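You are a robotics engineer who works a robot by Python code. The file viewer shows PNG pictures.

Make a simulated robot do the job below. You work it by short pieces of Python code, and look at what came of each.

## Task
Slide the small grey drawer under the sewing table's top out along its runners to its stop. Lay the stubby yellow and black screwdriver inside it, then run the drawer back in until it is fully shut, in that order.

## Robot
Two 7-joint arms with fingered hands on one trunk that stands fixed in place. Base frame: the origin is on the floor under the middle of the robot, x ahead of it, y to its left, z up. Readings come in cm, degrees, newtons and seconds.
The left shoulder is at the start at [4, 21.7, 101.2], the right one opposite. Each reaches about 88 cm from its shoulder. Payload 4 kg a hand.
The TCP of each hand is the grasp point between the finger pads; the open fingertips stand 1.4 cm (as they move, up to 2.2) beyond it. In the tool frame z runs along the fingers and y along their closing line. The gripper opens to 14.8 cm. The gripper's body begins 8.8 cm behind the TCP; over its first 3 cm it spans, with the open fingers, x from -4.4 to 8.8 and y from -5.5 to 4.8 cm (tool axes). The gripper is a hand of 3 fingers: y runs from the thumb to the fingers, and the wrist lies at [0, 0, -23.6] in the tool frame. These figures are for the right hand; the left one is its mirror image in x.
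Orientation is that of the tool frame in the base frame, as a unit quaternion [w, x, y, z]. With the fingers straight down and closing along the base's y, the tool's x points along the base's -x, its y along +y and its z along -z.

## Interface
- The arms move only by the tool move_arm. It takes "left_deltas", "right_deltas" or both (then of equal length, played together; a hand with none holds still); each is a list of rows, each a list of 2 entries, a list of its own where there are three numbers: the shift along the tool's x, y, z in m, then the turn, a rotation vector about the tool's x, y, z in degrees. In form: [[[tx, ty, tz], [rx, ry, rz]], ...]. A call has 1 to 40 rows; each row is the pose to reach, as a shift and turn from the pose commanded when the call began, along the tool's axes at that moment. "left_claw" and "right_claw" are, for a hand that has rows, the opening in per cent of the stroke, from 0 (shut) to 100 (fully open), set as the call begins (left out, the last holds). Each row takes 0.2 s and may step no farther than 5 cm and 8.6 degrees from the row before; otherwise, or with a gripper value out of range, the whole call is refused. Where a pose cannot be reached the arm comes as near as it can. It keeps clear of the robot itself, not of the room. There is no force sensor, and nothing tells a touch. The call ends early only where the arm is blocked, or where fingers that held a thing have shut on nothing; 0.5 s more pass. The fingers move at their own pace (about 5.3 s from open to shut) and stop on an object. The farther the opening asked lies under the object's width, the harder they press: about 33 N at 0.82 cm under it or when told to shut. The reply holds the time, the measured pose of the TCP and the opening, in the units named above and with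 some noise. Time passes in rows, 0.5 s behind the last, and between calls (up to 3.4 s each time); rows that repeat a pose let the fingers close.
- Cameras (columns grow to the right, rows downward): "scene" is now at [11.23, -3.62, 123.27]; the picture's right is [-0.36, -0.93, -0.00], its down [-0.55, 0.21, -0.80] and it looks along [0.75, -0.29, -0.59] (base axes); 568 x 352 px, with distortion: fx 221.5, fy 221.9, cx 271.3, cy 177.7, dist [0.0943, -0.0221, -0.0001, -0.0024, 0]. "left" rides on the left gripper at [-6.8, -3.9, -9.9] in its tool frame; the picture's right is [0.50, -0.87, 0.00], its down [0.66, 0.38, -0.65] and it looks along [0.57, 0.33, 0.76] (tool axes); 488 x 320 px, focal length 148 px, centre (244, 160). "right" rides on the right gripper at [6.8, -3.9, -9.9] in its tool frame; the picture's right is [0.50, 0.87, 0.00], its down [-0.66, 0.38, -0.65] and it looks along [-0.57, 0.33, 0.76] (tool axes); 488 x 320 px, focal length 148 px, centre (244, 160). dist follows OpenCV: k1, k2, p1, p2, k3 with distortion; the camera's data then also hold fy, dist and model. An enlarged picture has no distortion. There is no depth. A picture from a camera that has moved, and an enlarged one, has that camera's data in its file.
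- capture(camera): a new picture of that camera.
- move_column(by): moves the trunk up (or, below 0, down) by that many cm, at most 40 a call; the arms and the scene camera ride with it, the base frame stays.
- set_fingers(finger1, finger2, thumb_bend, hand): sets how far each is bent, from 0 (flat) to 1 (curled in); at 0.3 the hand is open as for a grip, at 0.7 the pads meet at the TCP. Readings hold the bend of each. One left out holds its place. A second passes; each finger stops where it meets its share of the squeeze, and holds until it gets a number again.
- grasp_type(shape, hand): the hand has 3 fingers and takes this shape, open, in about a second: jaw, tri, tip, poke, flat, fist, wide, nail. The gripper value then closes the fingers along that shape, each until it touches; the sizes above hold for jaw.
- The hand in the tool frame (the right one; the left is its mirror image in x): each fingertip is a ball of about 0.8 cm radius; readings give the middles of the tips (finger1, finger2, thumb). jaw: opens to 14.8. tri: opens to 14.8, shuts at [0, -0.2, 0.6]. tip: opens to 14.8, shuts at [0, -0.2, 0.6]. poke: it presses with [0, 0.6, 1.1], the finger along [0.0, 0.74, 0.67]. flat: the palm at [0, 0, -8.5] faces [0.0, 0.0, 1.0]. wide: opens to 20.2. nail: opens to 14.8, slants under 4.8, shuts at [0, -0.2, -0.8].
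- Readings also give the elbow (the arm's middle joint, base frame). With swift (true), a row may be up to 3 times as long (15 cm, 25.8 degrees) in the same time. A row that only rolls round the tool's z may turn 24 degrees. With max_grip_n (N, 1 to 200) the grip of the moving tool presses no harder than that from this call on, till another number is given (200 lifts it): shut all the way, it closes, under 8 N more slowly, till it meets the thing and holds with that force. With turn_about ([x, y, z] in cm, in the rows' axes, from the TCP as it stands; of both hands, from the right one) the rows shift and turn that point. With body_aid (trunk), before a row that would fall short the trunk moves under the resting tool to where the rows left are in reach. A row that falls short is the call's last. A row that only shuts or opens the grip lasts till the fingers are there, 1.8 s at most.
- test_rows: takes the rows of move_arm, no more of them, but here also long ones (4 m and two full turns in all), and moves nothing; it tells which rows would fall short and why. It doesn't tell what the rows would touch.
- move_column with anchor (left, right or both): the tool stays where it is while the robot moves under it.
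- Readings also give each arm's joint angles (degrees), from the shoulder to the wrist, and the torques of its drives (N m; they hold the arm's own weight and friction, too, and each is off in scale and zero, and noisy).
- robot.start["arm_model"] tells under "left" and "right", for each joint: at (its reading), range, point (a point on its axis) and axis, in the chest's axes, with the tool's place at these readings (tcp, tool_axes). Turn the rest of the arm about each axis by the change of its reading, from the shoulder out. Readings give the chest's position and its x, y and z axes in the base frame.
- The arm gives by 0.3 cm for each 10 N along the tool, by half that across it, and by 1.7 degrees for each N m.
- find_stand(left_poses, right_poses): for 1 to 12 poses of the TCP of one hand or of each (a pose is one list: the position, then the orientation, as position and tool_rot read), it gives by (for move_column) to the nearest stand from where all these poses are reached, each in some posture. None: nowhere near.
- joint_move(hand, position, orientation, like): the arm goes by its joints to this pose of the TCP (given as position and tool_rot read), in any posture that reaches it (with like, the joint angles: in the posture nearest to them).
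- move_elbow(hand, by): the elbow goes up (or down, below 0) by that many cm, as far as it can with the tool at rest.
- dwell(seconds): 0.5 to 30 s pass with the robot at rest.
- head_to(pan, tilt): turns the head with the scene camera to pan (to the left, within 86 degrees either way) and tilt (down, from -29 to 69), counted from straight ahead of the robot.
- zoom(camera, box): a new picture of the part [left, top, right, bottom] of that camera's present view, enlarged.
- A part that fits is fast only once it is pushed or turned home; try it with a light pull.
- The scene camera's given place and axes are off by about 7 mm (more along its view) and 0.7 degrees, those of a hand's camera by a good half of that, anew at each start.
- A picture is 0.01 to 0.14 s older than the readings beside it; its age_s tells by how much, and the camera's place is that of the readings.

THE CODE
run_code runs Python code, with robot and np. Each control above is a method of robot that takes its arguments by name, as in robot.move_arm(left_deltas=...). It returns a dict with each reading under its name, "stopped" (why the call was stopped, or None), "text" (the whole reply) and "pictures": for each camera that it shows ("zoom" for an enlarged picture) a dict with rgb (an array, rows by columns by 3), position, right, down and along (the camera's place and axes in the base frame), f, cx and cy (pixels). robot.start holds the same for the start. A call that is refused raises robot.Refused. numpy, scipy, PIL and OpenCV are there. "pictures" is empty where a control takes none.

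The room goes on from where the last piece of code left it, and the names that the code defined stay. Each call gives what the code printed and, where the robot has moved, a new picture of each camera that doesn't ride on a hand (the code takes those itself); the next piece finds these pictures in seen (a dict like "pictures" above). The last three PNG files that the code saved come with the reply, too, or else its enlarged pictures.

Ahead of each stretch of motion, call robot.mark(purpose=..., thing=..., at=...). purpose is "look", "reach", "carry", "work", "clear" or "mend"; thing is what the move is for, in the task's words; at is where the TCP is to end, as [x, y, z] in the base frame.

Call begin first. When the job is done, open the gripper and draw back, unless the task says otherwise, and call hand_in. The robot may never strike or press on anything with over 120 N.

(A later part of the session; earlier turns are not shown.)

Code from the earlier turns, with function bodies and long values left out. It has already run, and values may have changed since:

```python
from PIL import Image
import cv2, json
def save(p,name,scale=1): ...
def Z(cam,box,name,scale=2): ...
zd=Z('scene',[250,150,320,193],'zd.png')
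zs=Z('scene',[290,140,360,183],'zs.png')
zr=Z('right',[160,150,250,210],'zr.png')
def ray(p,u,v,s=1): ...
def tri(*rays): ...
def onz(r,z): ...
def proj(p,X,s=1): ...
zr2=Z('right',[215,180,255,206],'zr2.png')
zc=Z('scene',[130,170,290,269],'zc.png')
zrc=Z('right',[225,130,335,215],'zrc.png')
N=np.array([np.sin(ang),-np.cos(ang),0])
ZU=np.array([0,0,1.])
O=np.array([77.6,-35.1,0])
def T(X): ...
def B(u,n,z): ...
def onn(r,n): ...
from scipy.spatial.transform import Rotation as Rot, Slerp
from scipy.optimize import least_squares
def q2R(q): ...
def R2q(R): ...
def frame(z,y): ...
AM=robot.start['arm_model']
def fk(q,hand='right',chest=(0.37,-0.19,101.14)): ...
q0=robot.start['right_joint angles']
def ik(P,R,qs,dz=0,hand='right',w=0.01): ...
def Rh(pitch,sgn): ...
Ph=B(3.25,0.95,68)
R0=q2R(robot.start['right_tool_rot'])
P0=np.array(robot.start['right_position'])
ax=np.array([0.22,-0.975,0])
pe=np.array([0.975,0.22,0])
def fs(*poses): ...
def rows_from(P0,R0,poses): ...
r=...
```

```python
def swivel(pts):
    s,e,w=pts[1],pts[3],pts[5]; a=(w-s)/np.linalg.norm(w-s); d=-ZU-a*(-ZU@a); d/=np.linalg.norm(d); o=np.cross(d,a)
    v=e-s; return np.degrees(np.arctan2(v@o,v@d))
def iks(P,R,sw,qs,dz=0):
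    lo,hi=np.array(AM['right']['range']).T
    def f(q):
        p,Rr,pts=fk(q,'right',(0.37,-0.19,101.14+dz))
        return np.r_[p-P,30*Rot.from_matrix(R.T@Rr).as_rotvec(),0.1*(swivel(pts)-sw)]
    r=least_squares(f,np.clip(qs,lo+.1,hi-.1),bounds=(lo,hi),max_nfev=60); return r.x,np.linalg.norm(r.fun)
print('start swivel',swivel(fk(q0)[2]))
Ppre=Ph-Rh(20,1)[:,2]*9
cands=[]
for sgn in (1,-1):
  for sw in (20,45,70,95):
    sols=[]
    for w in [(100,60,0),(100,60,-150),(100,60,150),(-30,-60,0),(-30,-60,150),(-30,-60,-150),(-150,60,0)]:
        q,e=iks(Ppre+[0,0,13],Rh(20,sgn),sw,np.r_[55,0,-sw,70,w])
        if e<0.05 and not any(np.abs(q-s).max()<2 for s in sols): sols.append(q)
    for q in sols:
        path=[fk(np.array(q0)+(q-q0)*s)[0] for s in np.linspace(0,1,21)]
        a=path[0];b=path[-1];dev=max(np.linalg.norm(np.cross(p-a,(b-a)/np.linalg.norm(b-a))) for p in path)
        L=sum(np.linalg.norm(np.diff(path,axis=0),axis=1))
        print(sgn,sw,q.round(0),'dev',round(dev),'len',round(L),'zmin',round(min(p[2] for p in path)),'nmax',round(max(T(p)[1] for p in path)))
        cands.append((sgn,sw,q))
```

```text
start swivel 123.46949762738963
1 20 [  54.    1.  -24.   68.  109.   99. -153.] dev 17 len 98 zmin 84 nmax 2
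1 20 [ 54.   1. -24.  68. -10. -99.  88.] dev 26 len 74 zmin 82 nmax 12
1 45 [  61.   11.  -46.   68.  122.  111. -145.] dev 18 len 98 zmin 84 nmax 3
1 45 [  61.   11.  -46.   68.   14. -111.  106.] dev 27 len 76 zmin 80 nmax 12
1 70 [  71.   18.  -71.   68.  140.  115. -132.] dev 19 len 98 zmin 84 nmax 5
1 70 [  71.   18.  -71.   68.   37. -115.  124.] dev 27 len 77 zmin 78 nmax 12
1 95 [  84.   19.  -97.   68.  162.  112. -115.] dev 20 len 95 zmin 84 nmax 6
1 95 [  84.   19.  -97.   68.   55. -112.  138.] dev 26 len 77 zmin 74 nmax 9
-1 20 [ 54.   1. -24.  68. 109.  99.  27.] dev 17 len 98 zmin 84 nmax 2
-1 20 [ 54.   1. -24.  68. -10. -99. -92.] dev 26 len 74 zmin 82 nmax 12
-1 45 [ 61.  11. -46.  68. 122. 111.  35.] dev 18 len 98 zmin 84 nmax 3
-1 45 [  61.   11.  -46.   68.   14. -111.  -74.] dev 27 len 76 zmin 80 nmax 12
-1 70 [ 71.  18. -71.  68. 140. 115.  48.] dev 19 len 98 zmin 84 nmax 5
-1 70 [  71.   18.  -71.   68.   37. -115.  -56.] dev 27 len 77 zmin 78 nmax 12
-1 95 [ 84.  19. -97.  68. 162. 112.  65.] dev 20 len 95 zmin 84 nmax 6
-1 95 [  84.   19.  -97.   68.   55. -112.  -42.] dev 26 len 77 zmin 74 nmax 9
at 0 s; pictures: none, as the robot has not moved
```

```python
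tipsO=np.array([[7.1,4.1,.6],[-7.1,4.1,.6],[0,-8.2,.6]])
def show(q):
    for s in np.linspace(0,1,11):
        p,R,pts=fk(np.array(q0)+(q-q0)*s); tp=p+tipsO@R.T
        print(round(s,1),p.round(0),'T',T(p).round(0),'z',R[:,2],'wr',pts[5].round(0),'el',pts[3].round(0),'tipzmin',tp[:,2].min().round(0))
show(cands[10][2])
for P in (B(3.25,-12,86),B(-3,-16,90)):
    q,e=iks(P,Rh(20,-1),45,cands[10][2]); print(P,q,e); show(q)
for sgn in (1,-1):
  Rs=frame(ax*np.tan(np.radians(25))+pe*np.tan(np.radians(12))-ZU,sgn*pe)
  way=[(Ppre,Rh(20,sgn)),(Ph,Rh(20,sgn)),(Ph-N*22,Rh(20,sgn)),(Ph-N*28,Rh(20,sgn)),(np.array([69.9,-46,78.5])-Rs[:,2]*8,Rs),(np.array([69.9,-46,78.5]),Rs),(B(3,-10,68.5),Rs)]
  for k in (2,3):
    q=cands[k+(8 if sgn<0 else 0)][2]; print('sgn',sgn,'branch',k)
    for P,R in way:
        q,e=iks(P,R,45,q,-13); print('  ',q.round(0),round(e,2))
```

```text
0.0 [ 39. -48. 100.] T [-36. -17. 100.] z [ 0. -0. -1.] wr [ 39. -48. 124.] el [ 11. -49. 125.] tipzmin 99.0
0.1 [ 38. -44. 100.] T [-34. -22. 100.] z [ 0.08  0.52 -0.85] wr [ 36. -56. 120.] el [  8. -53. 119.] tipzmin 95.0
0.2 [ 38. -40. 104.] T [-32. -24. 104.] z [ 0.17  0.89 -0.42] wr [ 34. -61. 114.] el [  6. -56. 112.] tipzmin 96.0
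0.3 [ 38. -41. 109.] T [-33. -23. 109.] z [0.19 0.97 0.14] wr [ 34. -64. 106.] el [  6. -58. 105.] tipzmin 101.0
0.4 [ 38. -46. 114.] T [-36. -20. 114.] z [0.12 0.75 0.65] wr [ 36. -64.  98.] el [  8. -58.  98.] tipzmin 108.0
0.5 [ 40. -53. 114.] T [-40. -13. 114.] z [0.03 0.31 0.95] wr [ 39. -60.  92.] el [ 12. -56.  91.] tipzmin 112.0
0.6 [ 44. -59. 110.] T [-41.  -6. 110.] z [-0.02 -0.22  0.98] wr [ 45. -54.  87.] el [ 17. -52.  86.] tipzmin 109.0
0.7 [ 51. -61. 102.] T [-37.   0. 102.] z [ 0.04 -0.66  0.75] wr [ 50. -46.  84.] el [ 22. -48.  83.] tipzmin 100.0
0.8 [ 60. -57.  94.] T [-27.   3.  94.] z [ 0.22 -0.9   0.38] wr [ 55. -35.  85.] el [ 28. -41.  82.] tipzmin 90.0
0.9 [ 69. -45.  87.] T [-13.   1.  87.] z [ 0.46 -0.89 -0.01] wr [ 58. -24.  87.] el [ 33. -34.  83.] tipzmin 83.0
1.0 [ 75. -27.  84.] T [ 3. -8. 84.] z [ 0.66 -0.67 -0.34] wr [ 59. -12.  92.] el [ 37. -27.  85.] tipzmin 80.0
[ 71.53 -24.25  86.  ] [ 59.97  10.43 -47.65  77.52 113.81 124.52  25.01] 3.720278366931686e-12
0.0 [ 39. -48. 100.] T [-36. -17. 100.] z [ 0. -0. -1.] wr [ 39. -48. 124.] el [ 11. -49. 125.] tipzmin 99.0
0.1 [ 37. -43.  99.] T [-35. -23.  99.] z [ 0.04  0.52 -0.85] wr [ 36. -56. 119.] el [  8. -53. 119.] tipzmin 94.0
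0.2 [ 36. -39. 103.] T [-33. -26. 103.] z [ 0.1   0.9  -0.43] wr [ 34. -61. 113.] el [  6. -57. 112.] tipzmin 95.0
0.3 [ 36. -39. 108.] T [-33. -26. 108.] z [0.09 0.99 0.13] wr [ 34. -63. 105.] el [  6. -58. 105.] tipzmin 100.0
0.4 [ 36. -44. 113.] T [-36. -23. 113.] z [0.01 0.77 0.64] wr [ 36. -62.  98.] el [  8. -58.  97.] tipzmin 107.0
0.5 [ 38. -51. 114.] T [-39. -17. 114.] z [-0.09  0.32  0.94] wr [ 40. -58.  92.] el [ 12. -56.  91.] tipzmin 112.0
0.6 [ 42. -57. 110.] T [-41. -10. 110.] z [-0.13 -0.22  0.97] wr [ 45. -52.  87.] el [ 17. -52.  86.] tipzmin 109.0
0.7 [ 49. -58. 103.] T [-37.  -4. 103.] z [-0.04 -0.67  0.74] wr [ 50. -43.  85.] el [ 22. -47.  83.] tipzmin 100.0
0.8 [ 58. -54.  95.] T [-27.  -1.  95.] z [ 0.17 -0.91  0.37] wr [ 54. -32.  86.] el [ 28. -41.  81.] tipzmin 91.0
0.9 [ 67. -42.  89.] T [-12.  -3.  89.] z [ 0.44 -0.9  -0.02] wr [ 56. -20.  89.] el [ 33. -34.  82.] tipzmin 85.0
1.0 [ 72. -24.  86.] T [  3. -12.  86.] z [ 0.66 -0.67 -0.34] wr [56. -8. 94.] el [ 36. -26.  85.] tipzmin 82.0
[ 64.26 -25.77  90.  ] [ 57.23  16.   -45.63 100.07  92.01 153.46  -4.35] 5.030460457587233e-13
0.0 [ 39. -48. 100.] T [-36. -17. 100.] z [ 0. -0. -1.] wr [ 39. -48. 124.] el [ 11. -49. 125.] tipzmin 99.0
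0.1 [ 35. -42.  99.] T [-35. -24.  99.] z [-0.03  0.51 -0.86] wr [ 36. -54. 119.] el [  8. -53. 120.] tipzmin 94.0
0.2 [ 33. -37. 102.] T [-34. -30. 102.] z [-0.06  0.88 -0.47] wr [ 34. -58. 113.] el [  6. -56. 113.] tipzmin 94.0
0.3 [ 31. -36. 108.] T [-34. -32. 108.] z [-0.13  0.99  0.06] wr [ 34. -59. 106.] el [  6. -58. 106.] tipzmin 99.0
0.4 [ 30. -39. 113.] T [-37. -30. 113.] z [-0.25  0.79  0.56] wr [ 36. -58. 100.] el [  8. -58.  99.] tipzmin 107.0
0.5 [ 30. -46. 115.] T [-41. -25. 115.] z [-0.36  0.35  0.87] wr [ 39. -54.  94.] el [ 11. -56.  92.] tipzmin 113.0
0.6 [ 34. -52. 112.] T [-44. -18. 112.] z [-0.38 -0.2   0.91] wr [ 42. -48.  91.] el [ 15. -53.  87.] tipzmin 109.0
0.7 [ 41. -56. 106.] T [-41. -11. 106.] z [-0.24 -0.68  0.7 ] wr [ 46. -40.  90.] el [ 21. -49.  83.] tipzmin 102.0
0.8 [ 50. -52.  99.] T [-32.  -7.  99.] z [ 0.04 -0.94  0.34] wr [ 49. -30.  91.] el [ 26. -43.  82.] tipzmin 94.0
0.9 [ 59. -42.  93.] T [-18.  -8.  93.] z [ 0.38 -0.93 -0.04] wr [ 50. -20.  94.] el [ 31. -37.  82.] tipzmin 88.0
1.0 [ 64. -26.  90.] T [ -3. -16.  90.] z [ 0.66 -0.67 -0.34] wr [ 49. -10.  98.] el [ 35. -30.  84.] tipzmin 86.0
sgn 1 branch 2
   [  61.   11.  -46.   68.  122.  111. -145.] 0.0
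   [  66.    9.  -45.   41.  134.   82. -128.] 0.0
   [  53.    7.  -54.   87.   96.  143. -163.] 0.0
   [  48.    1.  -54.   90.   81.  151. -172.] 1.3
   [  86.   47.  -84.  103.  164.  124. -172.] 23.6
   [  77.   46.  -78.   94.  164.  114. -172.] 21.95
   [  72.   23.  -74.   79.  164.  118. -172.] 15.97
sgn 1 branch 3
   [  61.   11.  -46.   68.   14. -111.  106.] 0.0
   [ 66.   9. -45.  41.   1. -82.  99.] 0.0
   [  53.    7.  -54.   87.   28. -143.  129.] 0.0
   [  51.    3.  -57.   92.   42. -164.  146.] 0.19
   [  93.   27.  -44.   47.   85. -142.   38.] 0.0
   [  88.   27.  -43.   40.   71. -123.   24.] 0.0
   [  79.    8.  -44.   41.   63. -122.   42.] 0.0
sgn -1 branch 2
   [ 61.  11. -46.  68. 122. 111.  35.] 0.0
   [ 66.   9. -45.  41. 134.  82.  52.] 0.0
   [ 53.   7. -54.  87.  96. 143.  17.] 0.0
   [ 51.   3. -57.  92.  73. 164.  -2.] 0.19
   [ 93.  27. -44.  47. 155. 142. -72.] 0.0
   [ 87.  27. -42.  41. 164. 124. -62.] 0.13
   [ 79.   8. -44.  41. 160. 122. -42.] 0.0
sgn -1 branch 3
   [  61.   11.  -46.   68.   14. -111.  -74.] 0.0
   [ 66.   9. -45.  41.   1. -82. -81.] 0.0
   [  53.    7.  -54.   87.   28. -143.  -51.] 0.0
   [  51.    3.  -57.   92.   42. -164.  -34.] 0.19
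   [  93.   27.  -44.   47.   85. -142. -142.] 0.0
   [  88.   27.  -43.   40.   71. -123. -156.] 0.0
   [  79.    8.  -44.   41.   63. -122. -138.] 0.0
at 0 s; pictures: none, as the robot has not moved
```

```python
RH=Rh(12,-1)
W=B(3.25,-14.5,86.5)
qW,e=iks(W,RH,28,cands[10][2]); print(qW,e); show(qW)
robot.mark(purpose='reach',thing='the small grey drawer (its handle)',at=[float(x) for x in Ph])
r=robot.joint_move(hand='right',position=[float(x) for x in W],orientation=R2q(RH),like=[float(x) for x in qW])
print(r['text'])
r1=robot.capture(camera='right')['pictures']['right']; save(r1,'r1.png',2); st1=r
```

```text
[ 49.86   2.2  -35.24  81.35  96.92 113.88  21.99] 2.7040780911176825e-11
0.0 [ 39. -48. 100.] T [-36. -17. 100.] z [ 0. -0. -1.] wr [ 39. -48. 124.] el [ 11. -49. 125.] tipzmin 99.0
0.1 [ 37. -43.  98.] T [-35. -22.  98.] z [ 0.05  0.51 -0.86] wr [ 36. -55. 119.] el [  8. -54. 119.] tipzmin 94.0
0.2 [ 37. -39. 101.] T [-32. -25. 101.] z [ 0.1   0.88 -0.47] wr [ 34. -60. 112.] el [  7. -57. 111.] tipzmin 93.0
0.3 [ 37. -39. 105.] T [-32. -26. 105.] z [0.1  0.99 0.05] wr [ 34. -62. 104.] el [  7. -58. 103.] tipzmin 97.0
0.4 [ 37. -41. 109.] T [-33. -24. 109.] z [0.03 0.83 0.56] wr [ 36. -61.  96.] el [  8. -58.  95.] tipzmin 103.0
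0.5 [ 38. -47. 111.] T [-36. -19. 111.] z [-0.06  0.43  0.9 ] wr [ 40. -57.  89.] el [ 12. -55.  88.] tipzmin 108.0
0.6 [ 41. -52. 108.] T [-37. -13. 108.] z [-0.11 -0.08  0.99] wr [ 44. -50.  85.] el [ 16. -51.  82.] tipzmin 107.0
0.7 [ 47. -54. 102.] T [-34.  -8. 102.] z [-0.05 -0.56  0.83] wr [ 49. -41.  82.] el [ 21. -45.  79.] tipzmin 100.0
0.8 [ 56. -50.  95.] T [-26.  -5.  95.] z [ 0.14 -0.85  0.5 ] wr [ 52. -30.  83.] el [ 26. -38.  77.] tipzmin 91.0
0.9 [ 64. -39.  89.] T [-12.  -7.  89.] z [ 0.42 -0.9   0.12] wr [ 54. -18.  86.] el [ 31. -30.  77.] tipzmin 85.0
1.0 [ 70. -22.  87.] T [  3. -15.  87.] z [ 0.68 -0.7  -0.21] wr [54. -6. 91.] el [ 34. -21.  80.] tipzmin 82.0
clock: 6.1
left_position: [49.01, -0.18, 104.34]
left_tool_rot: [-0.001, -0.001, 1.0, 0.001]
left_gripper_width: 14.77
left_shape: jaw
left_bend: [0.3, 0.3, 0.3]
left_fingertips: [[-7.07, 4.08, 0.55], [7.12, 4.03, 0.62], [-0.04, -8.19, 0.58]]
left_joint angles: [128.8, 6.2, -104.1, 70.3, -90.4, 117.2, -68.3]
left_joint torques: [19.36, 3.24, 6.32, -5.07, -0.01, -0.11, 0.09]
left_elbow: [32.95, 22.75, 123.57]
right_position: [69.84, -22.66, 86.5]
right_tool_rot: [0.239, -0.293, 0.717, -0.585]
right_gripper_width: 14.78
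right_shape: jaw
right_bend: [0.3, 0.3, 0.3]
right_fingertips: [[7.15, 4.07, 0.58], [-7.06, 4.14, 0.61], [0.02, -8.12, 0.62]]
right_joint angles: [68.0, 16.1, -71.7, 82.9, 113.3, 139.2, 31.5]
right_joint torques: [23.39, 0.16, 4.15, 1.87, -1.16, -0.61, -0.2]
right_elbow: [37.81, -29.19, 88.62]
trunk travel left (down, up): [-18.2, 32.4]
chest position: [0.49, -0.09, 101.31]
chest axes: [[1.0, 0.0, -0.005], [0.0, 1.0, 0.0005], [0.005, -0.0005, 1.0]]
head pan, tilt: [-21.2, 36.2]
at 6 s; pictures: scene, r1.png
```

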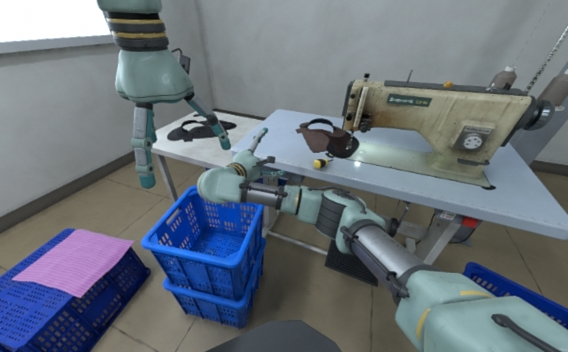

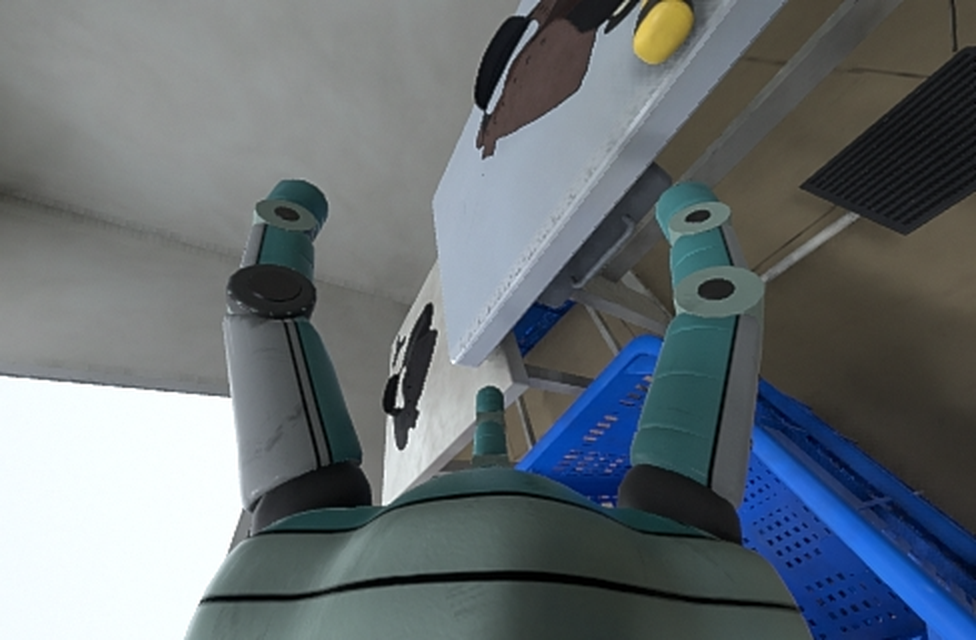

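```python
a1=Z('right',[262,75,352,160],'a1.png')
a2=Z('right',[275,0,365,59],'a2.png')
st2=robot.move_column(by=-14); print(st2['text'])
r2=robot.capture(camera='right')['pictures']['right']; save(r2,'r2.png',2)
```

```text
a1.png {'position': array([ 58.71, -20.85,  92.45]), 'right': array([-0.48, -0.23, -0.85]), 'down': array([-0.03,  0.97, -0.24]), 'along': array([ 0.88, -0.09, -0.47]), 'f': 556.0, 'cx': 6.8, 'cy': 320.0, 'age_s': 0.03} (320, 488, 3)
a2.png {'position': array([ 58.71, -20.85,  92.45]), 'right': array([-0.48, -0.23, -0.85]), 'down': array([-0.03,  0.97, -0.24]), 'along': array([ 0.88, -0.09, -0.47]), 'f': 800.8, 'cx': -168.1, 'cy': 867.6, 'age_s': 0.03} (320, 488, 3)
clock: 8.5
left_position: [48.95, -0.22, 90.17]
left_tool_rot: [-0.001, -0.001, 1.0, 0.001]
left_gripper_width: 14.77
left_shape: jaw
left_bend: [0.3, 0.3, 0.3]
left_fingertips: [[-7.07, 4.08, 0.55], [7.12, 4.03, 0.62], [-0.04, -8.19, 0.58]]
left_joint angles: [128.9, 6.2, -104.2, 70.1, -90.3, 117.4, -68.6]
left_joint torques: [18.92, 3.24, 6.33, -4.1, -0.02, -0.18, 0.13]
left_elbow: [33.0, 22.62, 109.6]
right_position: [69.75, -22.58, 72.39]
right_tool_rot: [0.238, -0.292, 0.718, -0.585]
right_gripper_width: 14.78
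right_shape: jaw
right_bend: [0.3, 0.3, 0.3]
right_fingertips: [[7.15, 4.07, 0.58], [-7.06, 4.14, 0.61], [0.02, -8.12, 0.62]]
right_joint angles: [68.4, 16.1, -72.1, 82.8, 113.8, 139.4, 31.8]
right_joint torques: [22.55, -0.64, 3.88, 1.98, -1.22, -0.67, -0.08]
right_elbow: [37.72, -29.08, 74.7]
trunk travel left (down, up): [-4.2, 46.4]
chest position: [0.35, -0.1, 86.98]
chest axes: [[1.0, 0.0, -0.0048], [0.0, 1.0, 0.0004], [0.0048, -0.0004, 1.0]]
head pan, tilt: [-21.2, 36.2]
at 9 s; pictures: scene, a1.png, a2.png, r2.png
```

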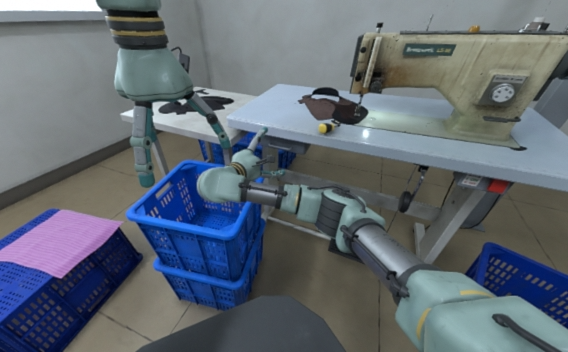

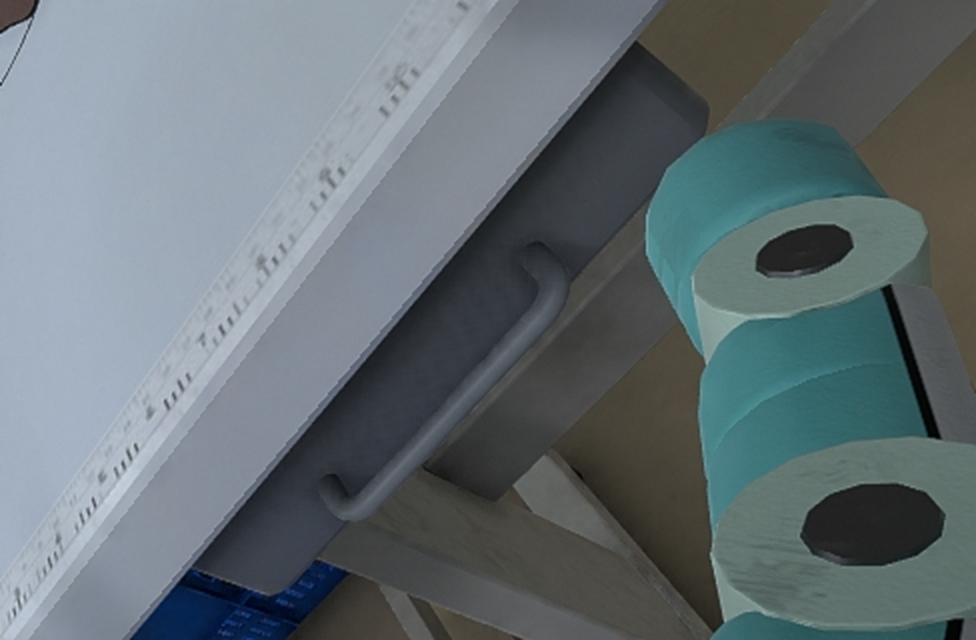

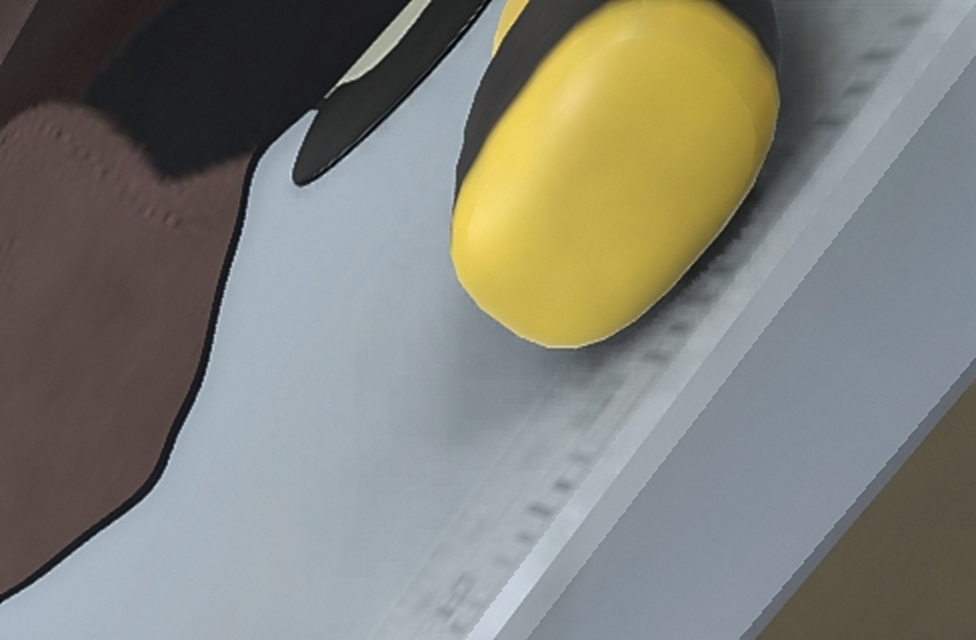

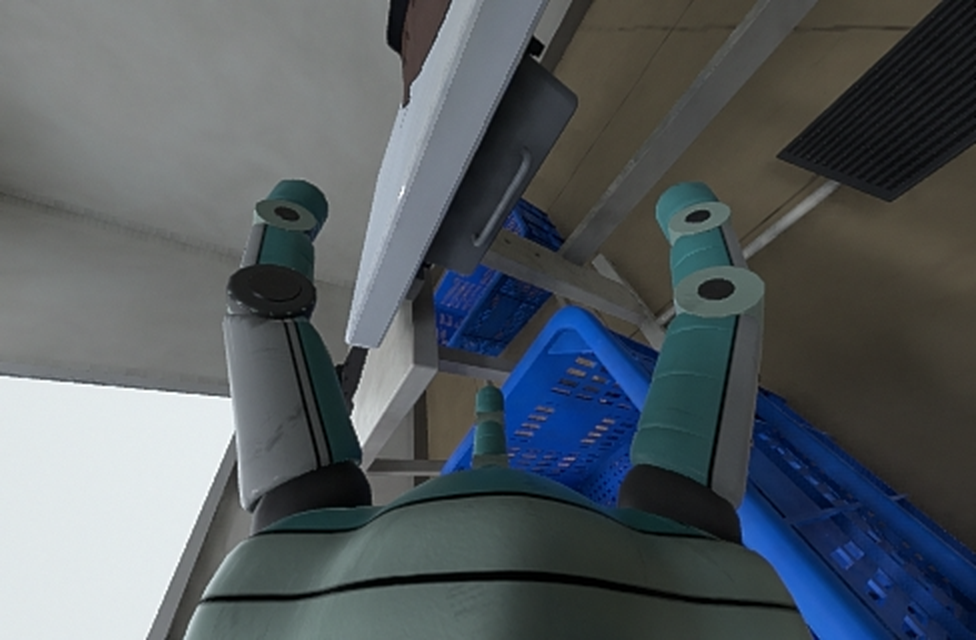

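```python
b1=Z('right',[205,65,300,130],'b1.png')
b2=Z('right',[150,10,350,180],'b2.png')
b3=Z('scene',[290,105,360,148],'b3.png')
```

```text
b1.png {'position': array([ 58.65, -20.93,  78.44]), 'right': array([-0.48, -0.23, -0.85]), 'down': array([-0.03,  0.97, -0.24]), 'along': array([ 0.88, -0.08, -0.47]), 'f': 727.1, 'cx': 202.2, 'cy': 467.7, 'age_s': 0.046} (320, 488, 3)
b2.png {'position': array([ 58.65, -20.93,  78.44]), 'right': array([-0.48, -0.23, -0.85]), 'down': array([-0.03,  0.97, -0.24]), 'along': array([ 0.88, -0.08, -0.47]), 'f': 278.0, 'cx': 232.7, 'cy': 282.4, 'age_s': 0.046} (320, 488, 3)
b3.png {'position': array([ 11.28,  -3.44, 109.15]), 'right': array([-0.36, -0.93,  0.  ]), 'down': array([-0.55,  0.21, -0.8 ]), 'along': array([ 0.75, -0.29, -0.59]), 'f': 1822.4, 'cx': -152.6, 'cy': 591.2, 'age_s': 0.032} (351, 568, 3)
at 9 s; pictures: b1.png, b2.png, b3.png
```

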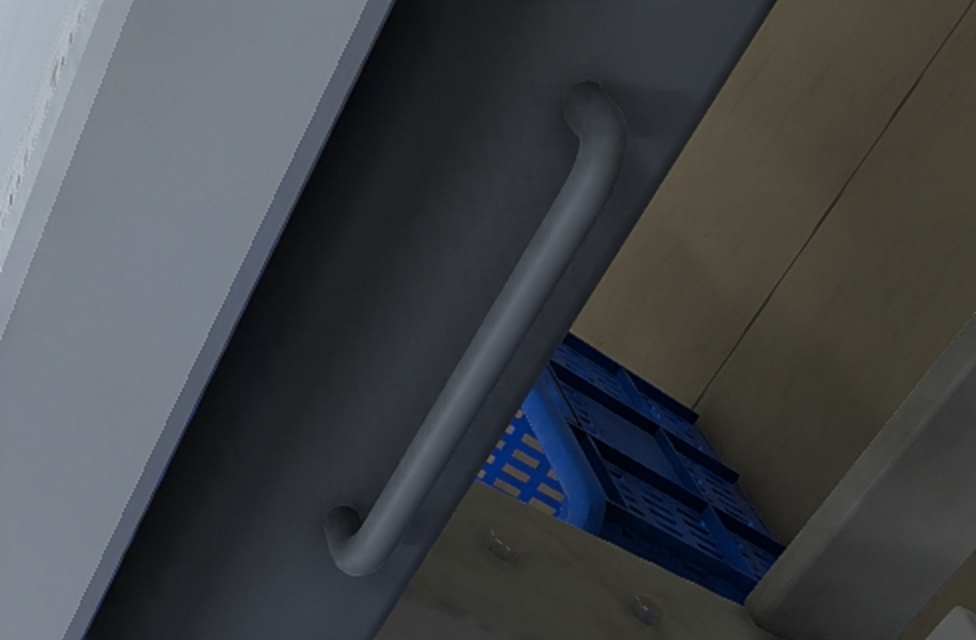

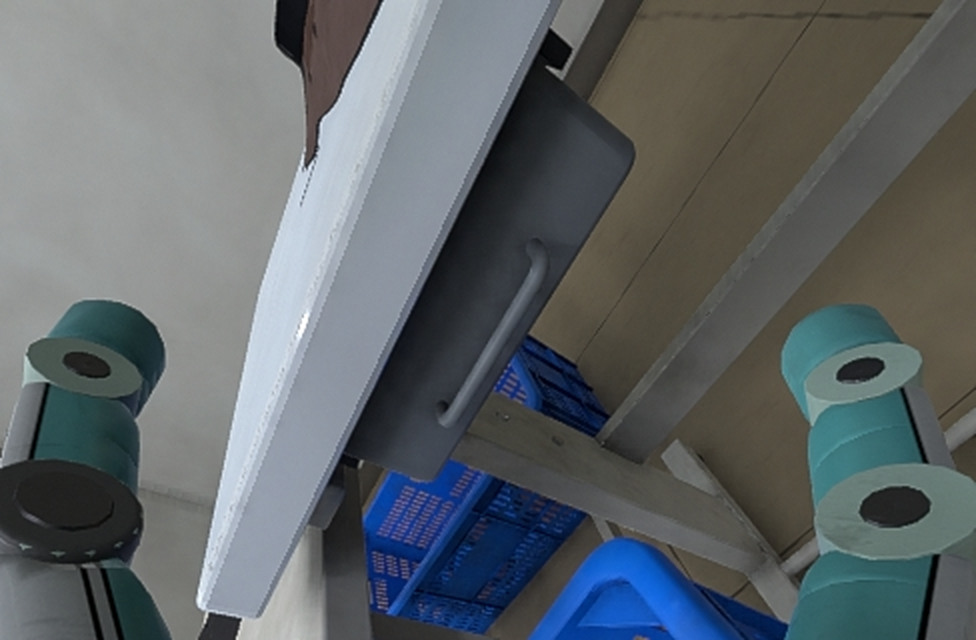

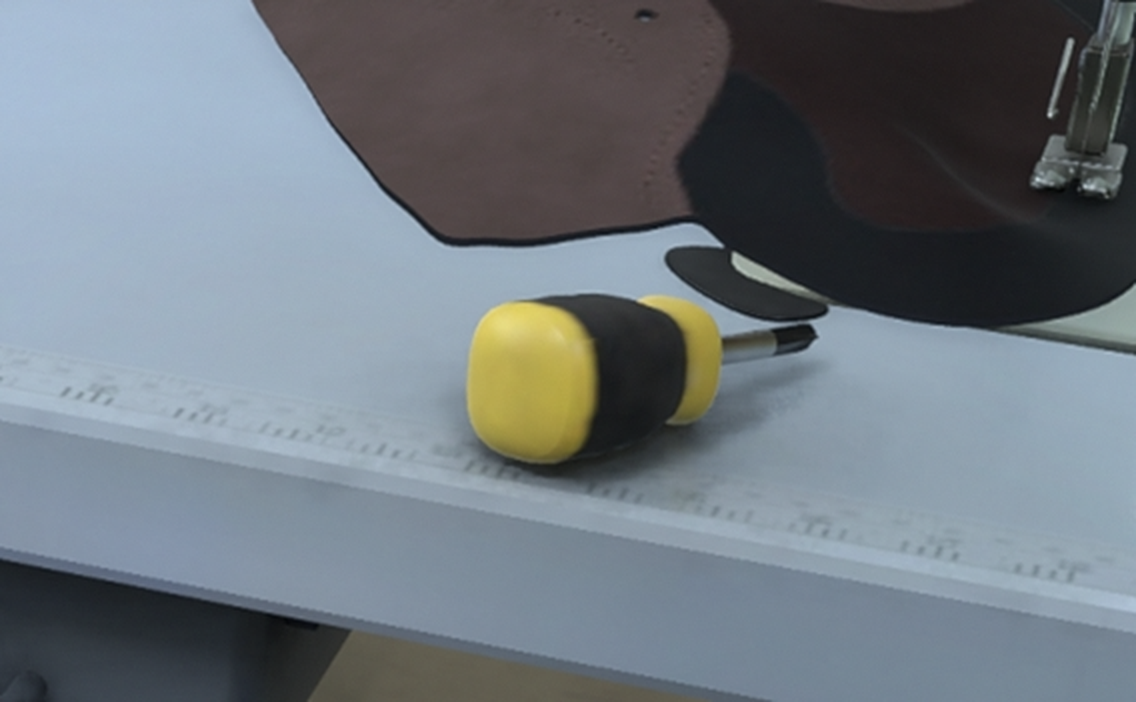

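```python
def corr(p,c):
    Rc=np.column_stack([p['right'],p['down'],p['along']]); R2=Rc@Rot.from_rotvec(np.radians(c[3:])).as_matrix()
    q=dict(p); q['position']=np.array(p['position'])+Rc@c[:3]; q['right'],q['down'],q['along']=R2.T; return q
pts_obs={
'rR':[('s',zd,643,438),('h',a1,535,256),('h',b1,586,103)],
'rL':[('s',zd,330,360),('h',a1,331,486),('h',b1,342,522)],
'le1':[('s',zs,372,202),('h',zr,294,424),('h',a2,152,484),('s',b3,445,241)],
'le2':[('s',zs,598,179),('h',zr,124,350),('h',a2,257,152),('s',b3,692,219)],
'tip':[('s',zs,702,319),('h',zr,237,246),('s',b3,817,335)],
'blk':[('s',zs,662,329),('h',zr,287,259),('s',b3,775,342)],
'bolt':[('s',zd,388,489),('h',b1,500,545)],
'c1':[('s',zc,925,212),('h',zrc,200,325)],'c2':[('s',zc,735,650),('h',zrc,672,182)],
}
line_obs={
'bar':[('h',a1,540,316),('h',a1,372,498),('h',b1,580,205),('h',b1,380,538),('s',zd,350,411),('s',zd,560,465),('h',zr2,245,30),('h',zr2,345,225)],
'top':[('h',a1,518,0),('h',a1,42,638),('h',b1,137,0),('h',b1,0,343),('h',a2,975,60),('h',a2,527,638),('s',zd,0,80),('s',zd,1130,356),('s',b3,0,421),('s',b3,1130,621),('h',zr,424,0),('h',zr,780,638)],
'low':[('h',b1,393,0),('h',b1,85,638),('h',a1,668,0),('h',a1,133,638),('s',zd,0,197),('s',zd,1130,476)],
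}
def BA():
    pk=list(pts_obs); lk=list(line_obs)
    x0=np.r_[np.zeros(12),44.4,np.concatenate([tri(*[ray(p,u,v,2) for c,p,u,v in pts_obs[k]])[0] for k in pk]),np.concatenate([[0,72] for k in lk])]
    def f(x):
        C={'h':x[:6],'s':x[6:12]}; res=list(x[:3]/0.25)+list(x[3:6]/0.25)+list(x[6:9]/np.array([.45,.45,.8]))+list(x[9:12]/0.45)
        a=np.radians(x[12]);Uu=np.array([np.cos(a),np.sin(a),0]);Nn=np.array([np.sin(a),-np.cos(a),0])
        for i,k in enumerate(pk):
            X=x[13+3*i:16+3*i]
            for c,p,u,v in pts_obs[k]:
                o,d=ray(corr(p,C[c]),u,v,2); s=np.hypot(0.07,0.0015*np.linalg.norm(X-o))*(3 if k[0]=='c' else 1); res+=list(np.cross(X-o,d)/s)
        j=13+3*len(pk)
        for i,k in enumerate(lk):
            X=O+x[j+2*i]*Nn+x[j+2*i+1]*ZU
            for c,p,u,v in line_obs[k]:
                o,d=ray(corr(p,C[c]),u,v,2); n=np.cross(d,Uu); n/=np.linalg.norm(n); res.append((X-o)@n/np.hypot(0.07,0.0015*np.linalg.norm(X-o)))
        return np.array(res)
    r=least_squares(f,x0); x=r.x; sd=np.sqrt(np.diag(np.linalg.inv(r.jac.T@r.jac)))
    print('hand',x[:6],'scene',x[6:12],'ang',x[12].round(2),'rms',np.sqrt(np.mean(r.fun**2)).round(2))
    out={}
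    for i,k in enumerate(pk): out[k]=x[13+3*i:16+3*i]; print(k,out[k],T(out[k]),sd[13+3*i:16+3*i])
    j=13+3*len(pk)
    for i,k in enumerate(lk): out[k]=x[j+2*i:j+2*i+2]; print(k,out[k],sd[j+2*i:j+2*i+2])
    return x[:6],x[6:12],out
CH,CS,G=BA()
print(T(tri(ray(a1,535,256,2),ray(b1,586,103,2))[0]),T(tri(ray(a1,331,486,2),ray(b1,342,522,2))[0]))
```

```text
hand [ 0.06  0.34 -0.24  0.16  0.09  0.13] scene [-0.35  0.21  0.26 -0.06 -0.35  0.01] ang 44.69 rms 0.64
rR [ 79.5  -37.48  67.23] [-0.31  3.02 67.23] [0.32 0.21 0.23]
rL [ 85.85 -31.22  67.21] [ 8.61  2.99 67.21] [0.37 0.17 0.24]
le1 [ 81.54 -48.6   75.68] [-6.63 12.4  75.68] [0.31 0.18 0.17]
le2 [ 80.32 -54.54  75.81] [-11.66  15.79  75.81] [0.31 0.19 0.18]
tip [ 72.77 -52.59  76.35] [-15.69   9.12  76.35] [0.34 0.17 0.22]
blk [ 72.3  -51.13  76.62] [-15.     7.74  76.62] [0.33 0.17 0.22]
bolt [ 82.87 -31.13  65.01] [ 6.54  0.86 65.01] [0.88 0.38 0.52]
c1 [ 81.65 -25.53  56.14] [ 9.59 -4.01 56.14] [0.88 0.38 0.87]
c2 [55.6  -7.3  57.23] [  3.73 -35.26  57.23] [0.53 0.43 0.74]
bar [ 1.23 67.15] [0.21 0.16]
top [ 0.4  75.02] [0.16 0.15]
low [ 0.53 71.68] [0.21 0.17]
[-0.26  3.55 67.21] [ 8.65  3.42 67.24]
at 9 s; pictures: none, as the robot has not moved
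```

```python
pts_obs.pop('bolt'); CH,CS,G=BA()
def ease(n): 
    s=np.linspace(0,1,n+1)[1:]; return 0.5-0.5*np.cos(np.pi*s)
def lin(Pa,Ra,Pb,Rb,n):
    rv=Rot.from_matrix(Ra.T@Rb).as_rotvec()
    return [(Pa+(Pb-Pa)*s,Ra@Rot.from_rotvec(rv*s).as_matrix()) for s in ease(n)]
def brief(r):
    print('stopped:',r['stopped'],'| t',r['clock'])
    print('pos',r['right_position'],'T',T(r['right_position']),'rot',r['right_tool_rot'],'w',r['right_gripper_width'],'bend',r['right_bend'],'tips',r['right_fingertips'])
    print('q',r['right_joint angles'],'tau',r['right_joint torques'],'elbow',r['right_elbow'],'chest',r['chest position'])
cmd=[np.array(st2['right_position']),RH.copy()]
def go(poses,**kw):
    global last
    r=robot.move_arm(right_deltas=rows_from(cmd[0],cmd[1],poses),**kw); last=r
    if r['stopped']: cmd[:]=[np.array(r['right_position']),q2R(r['right_tool_rot'])]; print(r['text'])
    else: cmd[:]=[np.array(poses[-1][0]),poses[-1][1]]
    brief(r); print('err',np.array(r['right_position'])-poses[-1][0],np.degrees(Rot.from_matrix(poses[-1][1].T@q2R(r['right_tool_rot'])).as_rotvec()))
    return r
def test(poses): print(robot.test_rows(right_deltas=rows_from(cmd[0],cmd[1],poses))['text'])
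uc=(T(G['rR'])[0]+T(G['rL'])[0])/2
bar=B(uc,G['bar'][0],G['bar'][1]); print('bar',bar,uc)
Pg=bar-RH@np.array([0,-0.5,0.3]); Pa=Pg-RH[:,2]*4.5
test(lin(*cmd,Pg,RH,6)+lin(Pg,RH,Pg-N*30,RH,15))
```

```text
hand [ 0.02  0.37 -0.27  0.21  0.08  0.1 ] scene [-0.31  0.19  0.43 -0.06 -0.29 -0.12] ang 44.75 rms 0.59
rR [ 79.55 -37.52  67.24] [-0.3   3.09 67.24] [0.33 0.21 0.23]
rL [ 85.84 -31.22  67.27] [ 8.6   2.99 67.27] [0.37 0.17 0.24]
le1 [ 81.57 -48.65  75.7 ] [-6.64 12.46 75.7 ] [0.31 0.18 0.17]
le2 [ 80.34 -54.59  75.84] [-11.68  15.84  75.84] [0.31 0.19 0.18]
tip [ 72.76 -52.64  76.4 ] [-15.73   9.14  76.4 ] [0.34 0.17 0.22]
blk [ 72.28 -51.17  76.67] [-15.04   7.76  76.67] [0.33 0.17 0.22]
c1 [ 81.5  -25.66  56.28] [ 9.4  -4.01 56.28] [0.88 0.38 0.86]
c2 [55.51 -7.49 57.38] [  3.53 -35.18  57.38] [0.53 0.43 0.74]
bar [ 1.25 67.19] [0.21 0.16]
top [ 0.4  75.07] [0.16 0.15]
low [ 0.53 71.73] [0.21 0.17]
bar [ 81.44 -33.09  67.19] 4.150678036319941
every row is in reach
right fingertips at the last pose, as now bent (base frame): [[54.9, -16.0, 62.6], [65.1, -6.1, 62.6], [61.8, -12.9, 74.6]]
at 9 s; pictures: scene
```

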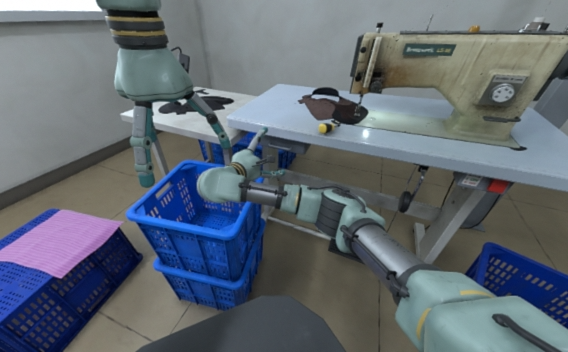

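```python
Pa=Pg-RH[:,2]*5.5
robot.mark(purpose='reach',thing='the small grey drawer (its handle)',at=[float(x) for x in Pg])
st3=go(lin(*cmd,Pa,RH,14),right_claw=25)
r3=robot.capture(camera='right'); print(r3['text']); r3=r3['pictures']['right']; save(r3,'r3.png',2)
c1=Z('right',[170,40,330,210],'c1.png')
```

```text
stopped: None | t 12.0
pos [77.36, -28.95, 67.89] T [ 4.13 -4.56 67.89] rot [0.238, -0.293, 0.718, -0.585] w 3.61 bend [0.6, 0.6, 0.61] tips [[2.37, 1.31, 0.62], [-2.31, 1.3, 0.63], [0.01, -2.61, 0.64]]
q [64.4, 13.1, -61.5, 58.2, 127.9, 101.4, 53.3] tau [25.24, -0.1, 3.21, 2.19, -1.17, -0.46, -0.12] elbow [37.34, -27.61, 72.63] chest [0.38, -0.1, 86.98]
err [-0.04  0.01 -0.02] [ 0.32  0.06 -0.05]
taken
c1.png {'position': array([ 66.25, -27.35,  73.91]), 'right': array([-0.48, -0.22, -0.85]), 'down': array([-0.03,  0.97, -0.24]), 'along': array([ 0.88, -0.09, -0.47]), 'f': 278.0, 'cx': 232.7, 'cy': 225.9, 'age_s': 0.041} (320, 488, 3)
at 12 s; pictures: scene, r3.png, c1.png
```

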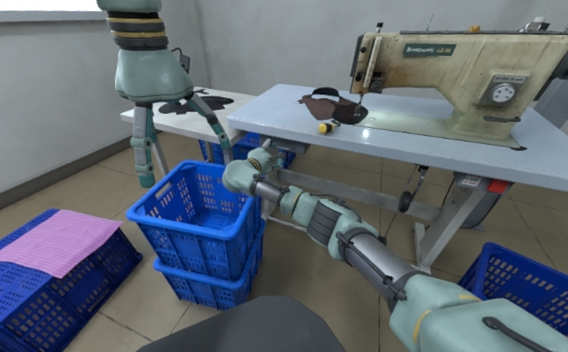

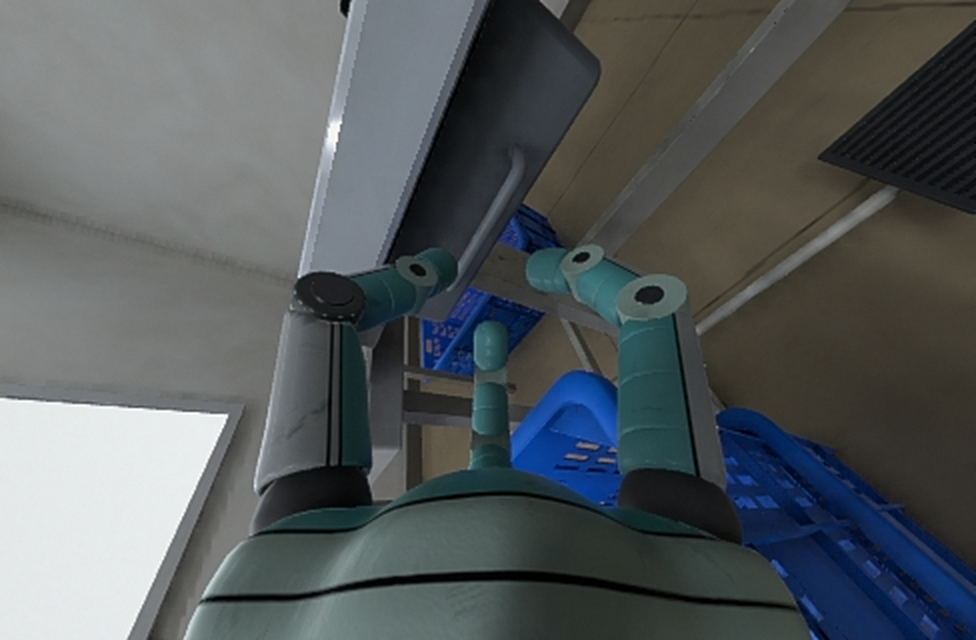

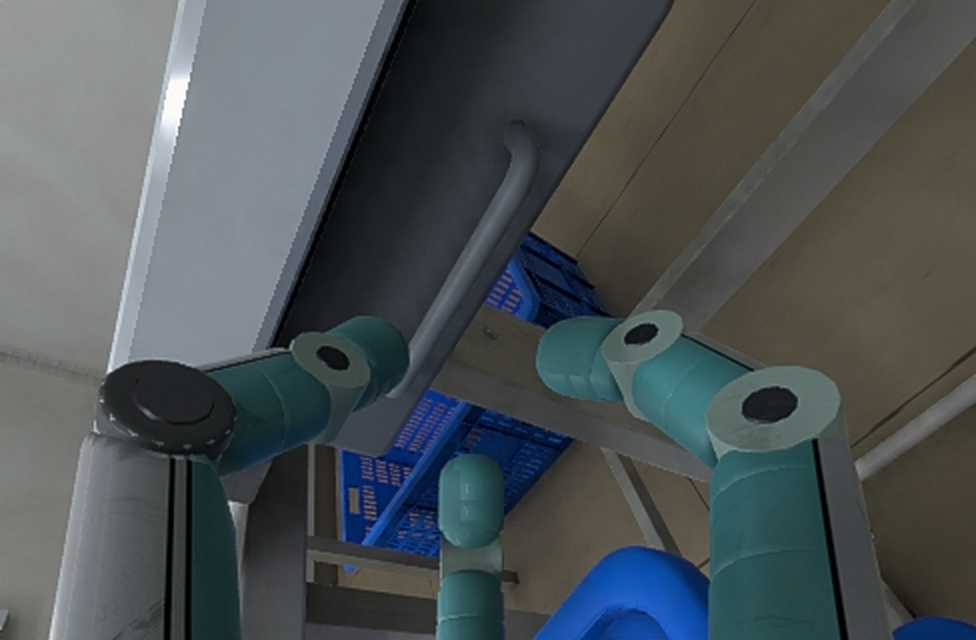

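```python
c2=Z('right',[205,65,295,190],'c2.png',3)
pts_obs['rR'].append(('h',c1,516,136))
line_obs['bar']+= [('h',c1,510,199),('h',c1,420,345)]
line_obs['low']+= [('h',c1,409,0),('h',c1,272,345)]
line_obs['top']+= [('h',c1,207,0),('h',c1,130,355)]
CH,CS,G=BA()
Pm=np.array(st3['right_position']);Rm=q2R(st3['right_tool_rot'])
cc=corr(c1,CH)
def inpl(p,uv,nrm,dd,s=2):
    o,d=ray(p,*uv,s); o=Rm.T@(o-Pm); d=Rm.T@d; nrm=np.array(nrm); return o+d*(dd-o@nrm)/(d@nrm)
for p,nm in((c1,'raw'),(cc,'corr')):
    print(nm,'thumb j2',inpl(p,(168,398),[1,0,0],0.95),'outer',inpl(p,(103,385),[1,0,0],0.9),'j3',inpl(p,(332,358),[1,0,0],0.9),'outer',inpl(p,(292,345),[1,0,0],0.9))
    print([proj(p,Pm+Rm@np.array(t),2) for t in st3['right_fingertips']])
im=cv2.resize(np.ascontiguousarray(c2['rgb']),None,fx=3,fy=3,interpolation=cv2.INTER_CUBIC)
def ball(im,p,X,r,s,col):
    d=X-p['position'];L=np.linalg.norm(d);d/=L;a=np.cross(d,[0,0,1]);a/=np.linalg.norm(a);b=np.cross(d,a)
    pts=np.array([proj(p,X+r*(np.cos(t)*a+np.sin(t)*b),s) for t in np.linspace(0,6.283,40)]).round().astype(np.int32)
    cv2.polylines(im,[pts],True,col,1)
for t in st3['right_fingertips']:
    ball(im,c2,Pm+Rm@np.array(t),0.8,3,(255,0,0)); ball(im,corr(c2,CH),Pm+Rm@np.array(t),0.8,3,(255,255,0))
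Image.fromarray(im).save('ov.png')
```

```text
c2.png {'position': array([ 66.25, -27.35,  73.91]), 'right': array([-0.48, -0.22, -0.85]), 'down': array([-0.03,  0.97, -0.24]), 'along': array([ 0.88, -0.09, -0.47]), 'f': 378.1, 'cx': 228.6, 'cy': 243.2, 'age_s': 0.041} (320, 488, 3)
hand [ 0.09  0.42 -0.27  0.3  -0.01 -0.03] scene [-0.3   0.22  0.4  -0.04 -0.28 -0.17] ang 44.83 rms 0.6
rR [ 79.54 -37.55  67.26] [-0.33  3.11 67.26] [0.31 0.19 0.2 ]
rL [ 85.87 -31.25  67.25] [ 8.6   3.04 67.25] [0.37 0.17 0.23]
le1 [ 81.54 -48.65  75.75] [-6.66 12.44 75.75] [0.3  0.17 0.17]
le2 [ 80.31 -54.59  75.9 ] [-11.7   15.82  75.9 ] [0.3  0.18 0.18]
tip [ 72.73 -52.64  76.45] [-15.75   9.12  76.45] [0.33 0.17 0.22]
blk [ 72.25 -51.17  76.72] [-15.07   7.74  76.72] [0.32 0.16 0.21]
c1 [ 81.51 -25.7   56.22] [ 9.37 -3.98 56.22] [0.87 0.38 0.86]
c2 [55.5  -7.54 57.26] [  3.5  -35.15  57.26] [0.52 0.43 0.74]
bar [ 1.2  67.27] [0.2  0.15]
top [ 0.35 75.11] [0.14 0.14]
low [ 0.59 71.7 ] [0.19 0.15]
raw thumb j2 [ 0.95 -5.41 -3.67] outer [ 0.9  -6.16 -3.84] j3 [ 0.9  -3.52 -0.98] outer [ 0.9  -4.25 -1.14]
[array([576.04, 364.77]), array([469.04, 494.2 ]), array([369.52, 367.61])]
corr thumb j2 [ 0.95 -5.27 -4.17] outer [ 0.9  -6.01 -4.35] j3 [ 0.9  -3.4  -1.49] outer [ 0.9  -4.13 -1.65]
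[array([569.61, 351.22]), array([465.68, 481.08]), array([367.76, 353.97])]
at 12 s; pictures: c2.png, ov.png
```

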